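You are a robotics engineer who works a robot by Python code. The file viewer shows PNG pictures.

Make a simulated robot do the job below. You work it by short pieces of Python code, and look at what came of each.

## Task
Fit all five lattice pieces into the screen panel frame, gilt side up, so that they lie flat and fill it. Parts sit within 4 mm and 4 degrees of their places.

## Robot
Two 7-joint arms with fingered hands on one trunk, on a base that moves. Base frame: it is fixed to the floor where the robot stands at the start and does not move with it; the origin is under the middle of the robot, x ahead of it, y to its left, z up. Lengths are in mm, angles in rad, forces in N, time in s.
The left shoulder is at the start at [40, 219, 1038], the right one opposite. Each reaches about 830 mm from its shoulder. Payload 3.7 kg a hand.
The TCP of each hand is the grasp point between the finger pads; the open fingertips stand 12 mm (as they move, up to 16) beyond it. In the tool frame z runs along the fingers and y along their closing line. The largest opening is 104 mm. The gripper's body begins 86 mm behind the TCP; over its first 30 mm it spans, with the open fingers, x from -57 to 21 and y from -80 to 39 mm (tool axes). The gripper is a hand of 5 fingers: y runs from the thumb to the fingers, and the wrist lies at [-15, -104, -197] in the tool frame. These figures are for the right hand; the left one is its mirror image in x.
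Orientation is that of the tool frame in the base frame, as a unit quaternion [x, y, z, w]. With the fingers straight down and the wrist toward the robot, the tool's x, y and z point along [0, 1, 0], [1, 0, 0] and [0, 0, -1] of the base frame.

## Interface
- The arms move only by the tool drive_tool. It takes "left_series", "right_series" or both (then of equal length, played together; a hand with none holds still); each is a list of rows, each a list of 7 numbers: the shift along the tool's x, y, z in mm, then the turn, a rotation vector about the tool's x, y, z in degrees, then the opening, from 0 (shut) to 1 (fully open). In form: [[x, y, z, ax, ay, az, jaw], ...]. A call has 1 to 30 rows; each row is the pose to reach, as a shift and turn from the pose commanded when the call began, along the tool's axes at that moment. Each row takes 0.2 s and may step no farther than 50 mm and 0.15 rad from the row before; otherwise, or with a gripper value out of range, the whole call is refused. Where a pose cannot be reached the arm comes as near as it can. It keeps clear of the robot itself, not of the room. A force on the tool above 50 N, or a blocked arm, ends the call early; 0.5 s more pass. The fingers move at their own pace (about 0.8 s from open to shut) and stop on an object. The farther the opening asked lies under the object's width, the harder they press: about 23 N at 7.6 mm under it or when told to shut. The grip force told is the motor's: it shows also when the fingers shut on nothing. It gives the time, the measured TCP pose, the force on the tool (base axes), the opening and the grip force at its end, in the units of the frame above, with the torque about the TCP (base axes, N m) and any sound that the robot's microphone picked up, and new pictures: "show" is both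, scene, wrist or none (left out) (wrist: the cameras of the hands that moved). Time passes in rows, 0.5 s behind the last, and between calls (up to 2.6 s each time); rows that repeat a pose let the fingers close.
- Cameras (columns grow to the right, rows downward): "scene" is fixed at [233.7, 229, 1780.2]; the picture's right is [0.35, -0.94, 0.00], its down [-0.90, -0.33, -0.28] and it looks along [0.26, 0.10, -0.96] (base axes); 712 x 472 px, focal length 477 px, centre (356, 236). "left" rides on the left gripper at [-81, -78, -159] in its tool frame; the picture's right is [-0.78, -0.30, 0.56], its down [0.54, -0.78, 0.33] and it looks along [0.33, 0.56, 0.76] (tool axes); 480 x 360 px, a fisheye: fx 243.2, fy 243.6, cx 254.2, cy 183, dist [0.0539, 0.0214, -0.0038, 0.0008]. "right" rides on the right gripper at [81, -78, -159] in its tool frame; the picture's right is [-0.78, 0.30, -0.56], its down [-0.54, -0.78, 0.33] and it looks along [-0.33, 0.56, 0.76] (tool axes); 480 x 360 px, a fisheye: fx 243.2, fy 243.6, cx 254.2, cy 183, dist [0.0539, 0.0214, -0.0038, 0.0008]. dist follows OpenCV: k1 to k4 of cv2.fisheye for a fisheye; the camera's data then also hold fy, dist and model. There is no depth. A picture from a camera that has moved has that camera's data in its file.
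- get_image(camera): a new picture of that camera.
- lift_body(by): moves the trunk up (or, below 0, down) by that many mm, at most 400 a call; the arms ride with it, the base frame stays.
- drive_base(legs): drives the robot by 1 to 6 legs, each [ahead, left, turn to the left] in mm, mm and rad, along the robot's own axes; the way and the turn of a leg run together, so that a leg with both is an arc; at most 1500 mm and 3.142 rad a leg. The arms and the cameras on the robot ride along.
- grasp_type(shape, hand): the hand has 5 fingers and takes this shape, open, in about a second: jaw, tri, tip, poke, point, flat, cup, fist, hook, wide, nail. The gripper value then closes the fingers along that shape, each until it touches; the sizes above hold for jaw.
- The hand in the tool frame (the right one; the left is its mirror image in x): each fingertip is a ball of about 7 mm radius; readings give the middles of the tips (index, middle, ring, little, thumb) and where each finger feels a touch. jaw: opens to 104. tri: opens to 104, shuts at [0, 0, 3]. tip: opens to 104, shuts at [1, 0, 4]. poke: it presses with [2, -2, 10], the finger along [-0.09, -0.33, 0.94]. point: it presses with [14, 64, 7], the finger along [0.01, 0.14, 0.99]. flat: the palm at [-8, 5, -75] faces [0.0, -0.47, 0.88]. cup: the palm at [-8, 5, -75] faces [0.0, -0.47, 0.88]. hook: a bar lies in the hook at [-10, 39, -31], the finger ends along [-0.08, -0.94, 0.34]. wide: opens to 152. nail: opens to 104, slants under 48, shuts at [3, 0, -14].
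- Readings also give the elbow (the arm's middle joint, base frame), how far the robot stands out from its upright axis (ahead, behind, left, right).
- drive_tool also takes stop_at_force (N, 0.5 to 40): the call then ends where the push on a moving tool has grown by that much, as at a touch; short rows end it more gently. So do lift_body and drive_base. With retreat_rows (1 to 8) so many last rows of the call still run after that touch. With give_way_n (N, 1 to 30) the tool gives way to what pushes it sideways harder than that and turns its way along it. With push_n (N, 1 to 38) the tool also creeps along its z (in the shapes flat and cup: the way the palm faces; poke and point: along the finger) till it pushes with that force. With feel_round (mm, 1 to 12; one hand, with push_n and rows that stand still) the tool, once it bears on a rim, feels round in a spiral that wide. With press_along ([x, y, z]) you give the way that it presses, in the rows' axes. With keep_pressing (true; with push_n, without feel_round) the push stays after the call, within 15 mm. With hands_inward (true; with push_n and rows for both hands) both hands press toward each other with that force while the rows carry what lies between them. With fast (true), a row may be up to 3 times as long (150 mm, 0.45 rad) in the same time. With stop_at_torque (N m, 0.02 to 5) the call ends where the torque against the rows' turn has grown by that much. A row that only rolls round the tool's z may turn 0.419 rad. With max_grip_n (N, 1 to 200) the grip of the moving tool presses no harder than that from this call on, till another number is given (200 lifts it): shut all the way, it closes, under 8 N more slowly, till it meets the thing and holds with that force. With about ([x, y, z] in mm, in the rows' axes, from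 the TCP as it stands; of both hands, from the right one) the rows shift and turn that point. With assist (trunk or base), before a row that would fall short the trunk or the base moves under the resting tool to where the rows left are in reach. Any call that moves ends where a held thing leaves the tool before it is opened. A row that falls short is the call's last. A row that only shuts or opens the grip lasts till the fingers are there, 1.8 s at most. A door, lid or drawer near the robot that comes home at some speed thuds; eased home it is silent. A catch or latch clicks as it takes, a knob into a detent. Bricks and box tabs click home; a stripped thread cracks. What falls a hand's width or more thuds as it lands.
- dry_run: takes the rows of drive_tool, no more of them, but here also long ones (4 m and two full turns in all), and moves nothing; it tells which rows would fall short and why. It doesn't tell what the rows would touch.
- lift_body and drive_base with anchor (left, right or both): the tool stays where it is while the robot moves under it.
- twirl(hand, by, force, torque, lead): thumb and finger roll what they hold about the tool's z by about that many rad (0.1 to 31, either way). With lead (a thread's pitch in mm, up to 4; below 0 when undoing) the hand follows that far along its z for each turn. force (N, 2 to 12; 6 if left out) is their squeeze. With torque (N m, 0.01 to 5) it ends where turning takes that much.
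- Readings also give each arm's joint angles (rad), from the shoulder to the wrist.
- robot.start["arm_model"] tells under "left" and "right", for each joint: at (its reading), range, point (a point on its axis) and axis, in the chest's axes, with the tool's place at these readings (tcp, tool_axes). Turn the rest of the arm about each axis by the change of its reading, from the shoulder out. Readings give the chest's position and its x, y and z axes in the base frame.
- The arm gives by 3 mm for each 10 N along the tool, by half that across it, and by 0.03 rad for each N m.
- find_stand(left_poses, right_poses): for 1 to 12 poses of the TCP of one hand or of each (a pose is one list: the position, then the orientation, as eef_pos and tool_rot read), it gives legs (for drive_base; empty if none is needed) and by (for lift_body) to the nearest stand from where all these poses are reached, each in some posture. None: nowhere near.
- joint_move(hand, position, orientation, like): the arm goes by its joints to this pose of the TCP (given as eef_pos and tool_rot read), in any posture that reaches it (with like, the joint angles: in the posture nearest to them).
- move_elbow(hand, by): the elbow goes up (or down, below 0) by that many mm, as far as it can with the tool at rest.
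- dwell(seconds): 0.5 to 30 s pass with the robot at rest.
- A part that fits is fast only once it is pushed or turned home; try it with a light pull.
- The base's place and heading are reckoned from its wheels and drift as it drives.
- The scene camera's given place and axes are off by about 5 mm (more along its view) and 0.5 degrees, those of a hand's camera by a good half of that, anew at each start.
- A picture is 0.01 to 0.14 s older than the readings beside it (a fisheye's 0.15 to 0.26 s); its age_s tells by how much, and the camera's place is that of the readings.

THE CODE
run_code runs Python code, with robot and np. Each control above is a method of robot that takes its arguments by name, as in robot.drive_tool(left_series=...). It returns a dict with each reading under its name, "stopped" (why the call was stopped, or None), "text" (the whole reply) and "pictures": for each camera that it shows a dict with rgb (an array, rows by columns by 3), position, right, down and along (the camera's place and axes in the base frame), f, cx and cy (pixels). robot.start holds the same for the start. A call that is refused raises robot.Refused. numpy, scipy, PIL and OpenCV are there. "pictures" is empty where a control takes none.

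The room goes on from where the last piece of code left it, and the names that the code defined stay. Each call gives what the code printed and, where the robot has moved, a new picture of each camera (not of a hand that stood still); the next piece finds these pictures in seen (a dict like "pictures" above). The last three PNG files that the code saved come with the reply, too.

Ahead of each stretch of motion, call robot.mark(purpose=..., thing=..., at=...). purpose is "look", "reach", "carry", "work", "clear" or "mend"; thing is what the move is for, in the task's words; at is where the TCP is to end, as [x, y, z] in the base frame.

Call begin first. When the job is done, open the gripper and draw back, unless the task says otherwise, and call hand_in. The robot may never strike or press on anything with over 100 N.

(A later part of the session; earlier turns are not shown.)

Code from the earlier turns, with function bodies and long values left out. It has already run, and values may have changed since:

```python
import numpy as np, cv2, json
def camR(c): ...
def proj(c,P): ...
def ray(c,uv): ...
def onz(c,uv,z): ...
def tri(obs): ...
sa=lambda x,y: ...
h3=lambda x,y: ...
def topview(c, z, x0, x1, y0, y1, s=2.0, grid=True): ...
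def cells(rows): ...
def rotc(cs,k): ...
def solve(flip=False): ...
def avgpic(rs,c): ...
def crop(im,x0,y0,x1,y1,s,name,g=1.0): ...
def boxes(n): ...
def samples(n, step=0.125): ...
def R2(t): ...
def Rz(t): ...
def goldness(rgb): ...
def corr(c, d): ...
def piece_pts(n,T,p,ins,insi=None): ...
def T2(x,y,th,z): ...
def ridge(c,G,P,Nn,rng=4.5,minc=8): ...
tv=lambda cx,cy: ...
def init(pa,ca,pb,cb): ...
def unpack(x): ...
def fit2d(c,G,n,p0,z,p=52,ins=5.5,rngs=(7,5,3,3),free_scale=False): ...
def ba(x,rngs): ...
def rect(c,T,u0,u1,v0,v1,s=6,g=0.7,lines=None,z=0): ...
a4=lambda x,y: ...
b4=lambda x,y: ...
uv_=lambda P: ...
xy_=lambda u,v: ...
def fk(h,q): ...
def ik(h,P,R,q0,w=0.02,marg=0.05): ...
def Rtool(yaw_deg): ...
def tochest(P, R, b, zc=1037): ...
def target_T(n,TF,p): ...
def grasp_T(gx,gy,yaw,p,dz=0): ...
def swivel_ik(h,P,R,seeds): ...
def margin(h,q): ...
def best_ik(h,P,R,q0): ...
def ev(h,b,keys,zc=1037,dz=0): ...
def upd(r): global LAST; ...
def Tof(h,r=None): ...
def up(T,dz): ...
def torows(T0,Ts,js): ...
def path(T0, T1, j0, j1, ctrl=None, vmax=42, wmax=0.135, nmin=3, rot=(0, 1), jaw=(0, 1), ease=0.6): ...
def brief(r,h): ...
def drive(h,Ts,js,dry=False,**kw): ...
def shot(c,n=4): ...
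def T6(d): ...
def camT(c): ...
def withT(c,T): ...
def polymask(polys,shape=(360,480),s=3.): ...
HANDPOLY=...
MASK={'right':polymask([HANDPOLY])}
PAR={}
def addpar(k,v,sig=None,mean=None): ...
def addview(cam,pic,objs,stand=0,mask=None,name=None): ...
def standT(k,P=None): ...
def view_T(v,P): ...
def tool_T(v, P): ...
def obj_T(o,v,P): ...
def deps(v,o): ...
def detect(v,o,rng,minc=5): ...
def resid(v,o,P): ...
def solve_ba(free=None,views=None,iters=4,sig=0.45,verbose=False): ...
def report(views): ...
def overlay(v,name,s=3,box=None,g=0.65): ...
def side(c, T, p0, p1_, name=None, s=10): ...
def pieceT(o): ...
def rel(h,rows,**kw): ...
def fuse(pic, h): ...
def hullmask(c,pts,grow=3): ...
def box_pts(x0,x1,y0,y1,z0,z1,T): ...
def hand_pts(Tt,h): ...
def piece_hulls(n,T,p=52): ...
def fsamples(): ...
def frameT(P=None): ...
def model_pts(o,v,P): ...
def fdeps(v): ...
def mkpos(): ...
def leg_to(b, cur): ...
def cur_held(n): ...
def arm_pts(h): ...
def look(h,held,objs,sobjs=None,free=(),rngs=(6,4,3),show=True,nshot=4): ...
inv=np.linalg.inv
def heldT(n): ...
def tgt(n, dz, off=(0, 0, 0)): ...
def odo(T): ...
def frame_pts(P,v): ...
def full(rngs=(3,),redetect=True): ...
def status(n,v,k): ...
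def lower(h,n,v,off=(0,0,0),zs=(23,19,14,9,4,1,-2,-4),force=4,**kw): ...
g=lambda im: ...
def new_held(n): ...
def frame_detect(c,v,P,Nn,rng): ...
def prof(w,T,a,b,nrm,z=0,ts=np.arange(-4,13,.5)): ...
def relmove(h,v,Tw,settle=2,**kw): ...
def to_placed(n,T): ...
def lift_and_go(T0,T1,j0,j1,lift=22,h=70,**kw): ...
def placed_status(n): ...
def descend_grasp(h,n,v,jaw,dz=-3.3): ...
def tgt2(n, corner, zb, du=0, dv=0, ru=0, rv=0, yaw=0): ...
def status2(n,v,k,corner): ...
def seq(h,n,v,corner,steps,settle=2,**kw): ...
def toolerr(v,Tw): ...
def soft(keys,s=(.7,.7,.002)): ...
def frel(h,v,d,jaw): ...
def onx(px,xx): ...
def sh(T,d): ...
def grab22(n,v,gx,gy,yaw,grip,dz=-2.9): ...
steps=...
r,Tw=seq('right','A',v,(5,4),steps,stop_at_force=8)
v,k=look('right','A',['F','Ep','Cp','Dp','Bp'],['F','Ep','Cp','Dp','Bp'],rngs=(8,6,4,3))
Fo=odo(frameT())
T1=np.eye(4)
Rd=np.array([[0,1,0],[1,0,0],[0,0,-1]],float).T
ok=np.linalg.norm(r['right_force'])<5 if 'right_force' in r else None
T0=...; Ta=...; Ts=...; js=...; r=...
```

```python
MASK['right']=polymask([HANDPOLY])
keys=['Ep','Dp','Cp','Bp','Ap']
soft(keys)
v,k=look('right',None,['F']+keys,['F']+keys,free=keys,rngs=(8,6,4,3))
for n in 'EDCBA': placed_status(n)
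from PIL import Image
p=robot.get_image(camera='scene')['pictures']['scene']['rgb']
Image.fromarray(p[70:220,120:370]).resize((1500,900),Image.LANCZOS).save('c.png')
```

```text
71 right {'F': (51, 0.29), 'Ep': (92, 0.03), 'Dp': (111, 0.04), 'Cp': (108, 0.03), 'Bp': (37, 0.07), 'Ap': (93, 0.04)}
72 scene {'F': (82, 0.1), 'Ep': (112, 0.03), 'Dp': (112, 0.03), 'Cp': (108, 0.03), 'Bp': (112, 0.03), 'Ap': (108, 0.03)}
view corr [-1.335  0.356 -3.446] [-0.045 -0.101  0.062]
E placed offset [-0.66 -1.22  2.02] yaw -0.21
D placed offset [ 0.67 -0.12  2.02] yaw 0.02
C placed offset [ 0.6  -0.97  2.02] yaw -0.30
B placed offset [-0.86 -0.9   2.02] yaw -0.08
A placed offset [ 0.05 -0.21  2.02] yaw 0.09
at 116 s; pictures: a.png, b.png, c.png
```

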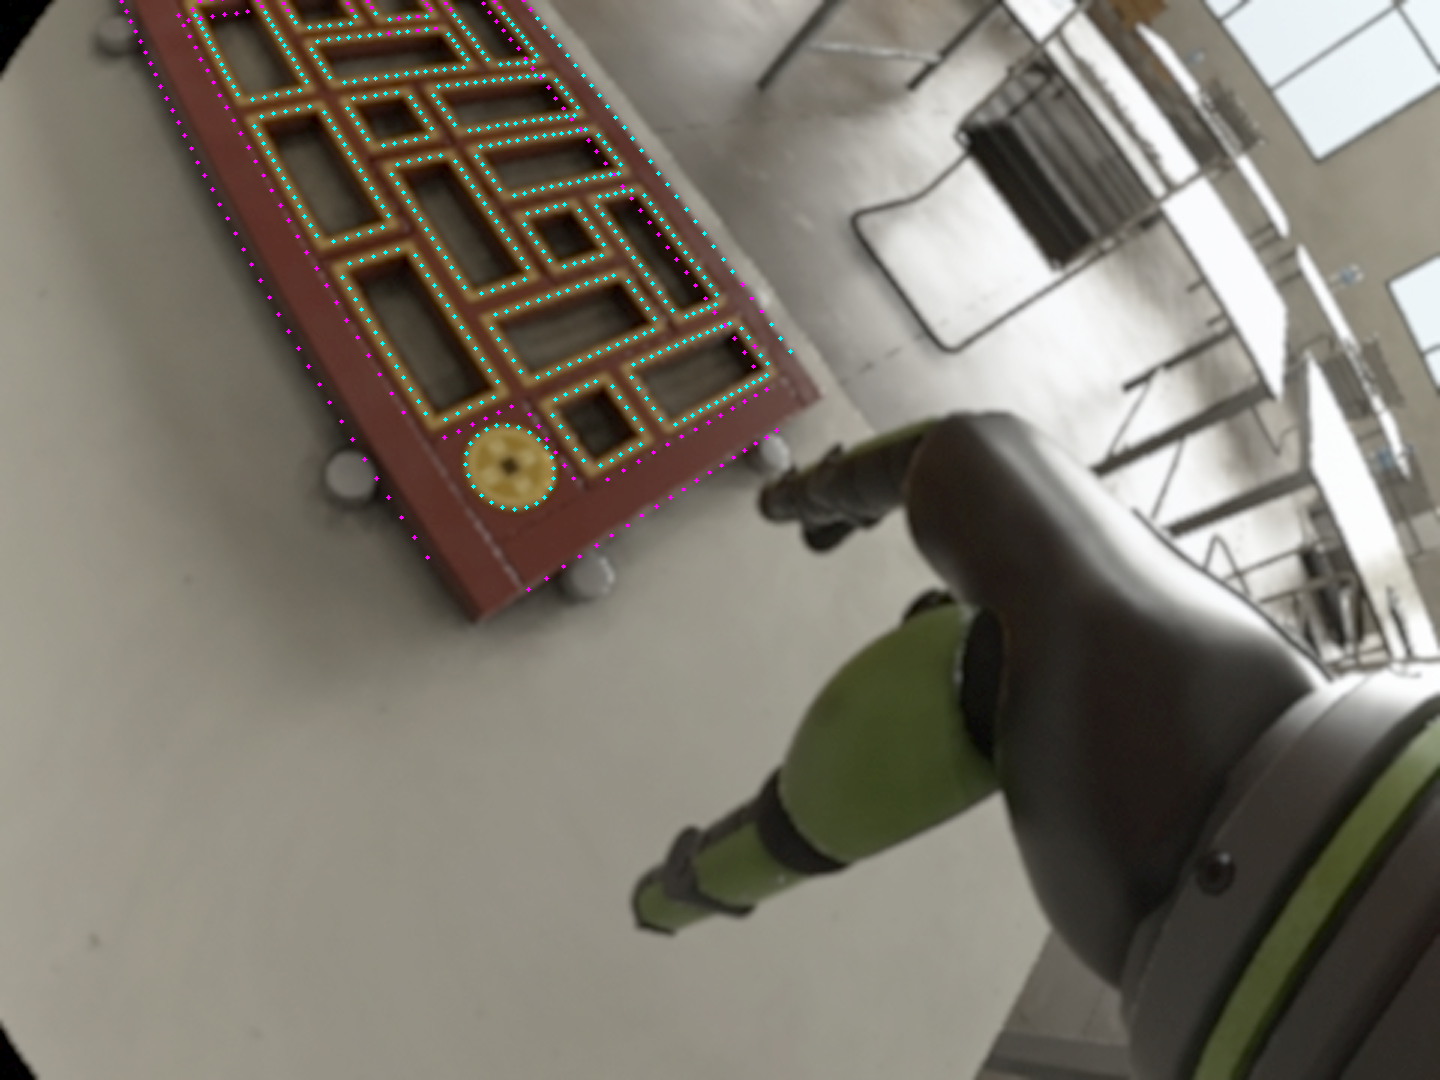

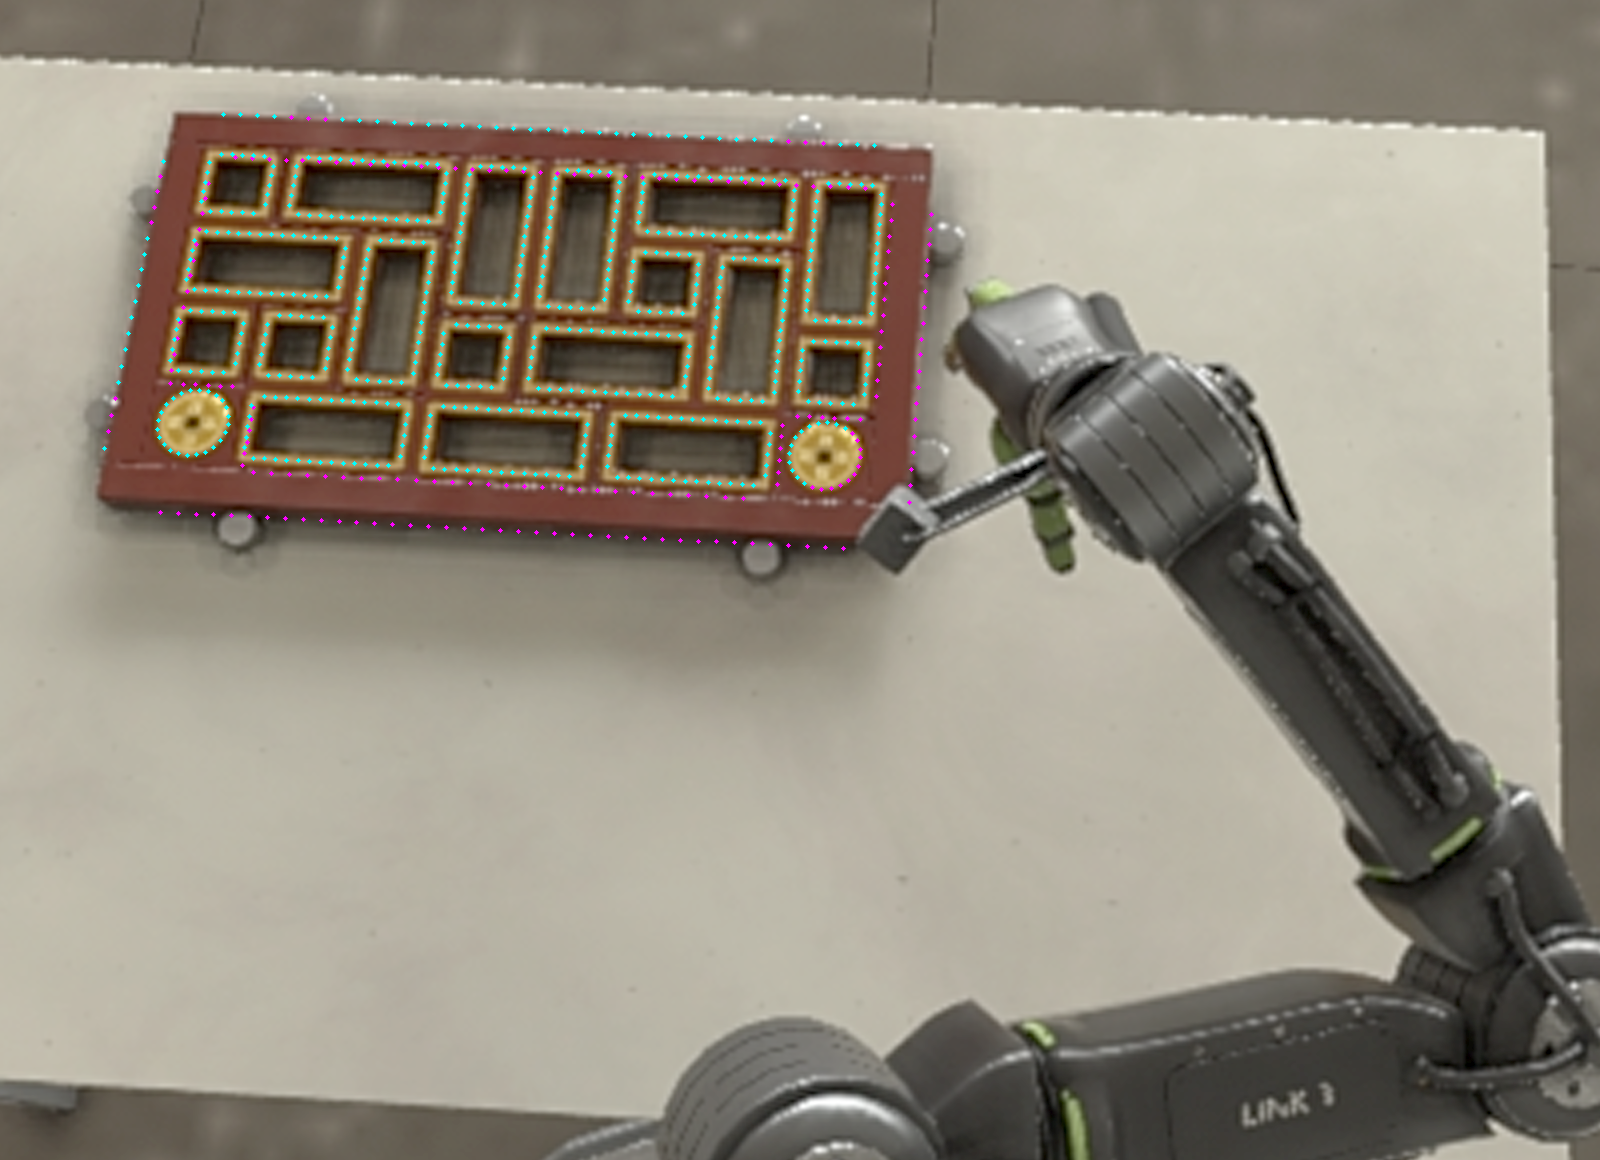

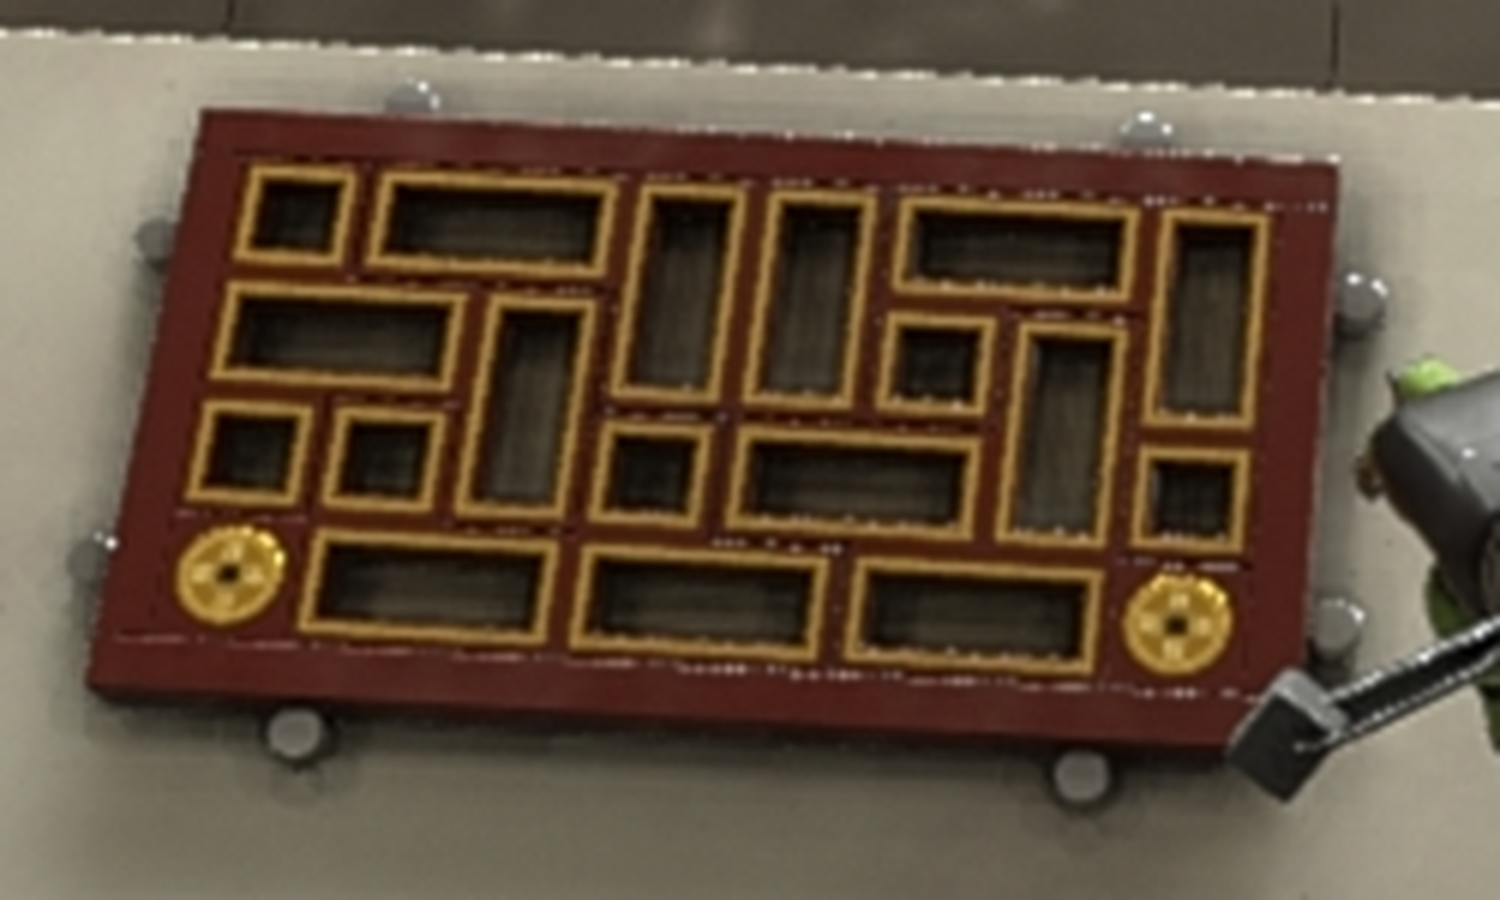

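Request:
hand_in()

```text
Handed in.
```

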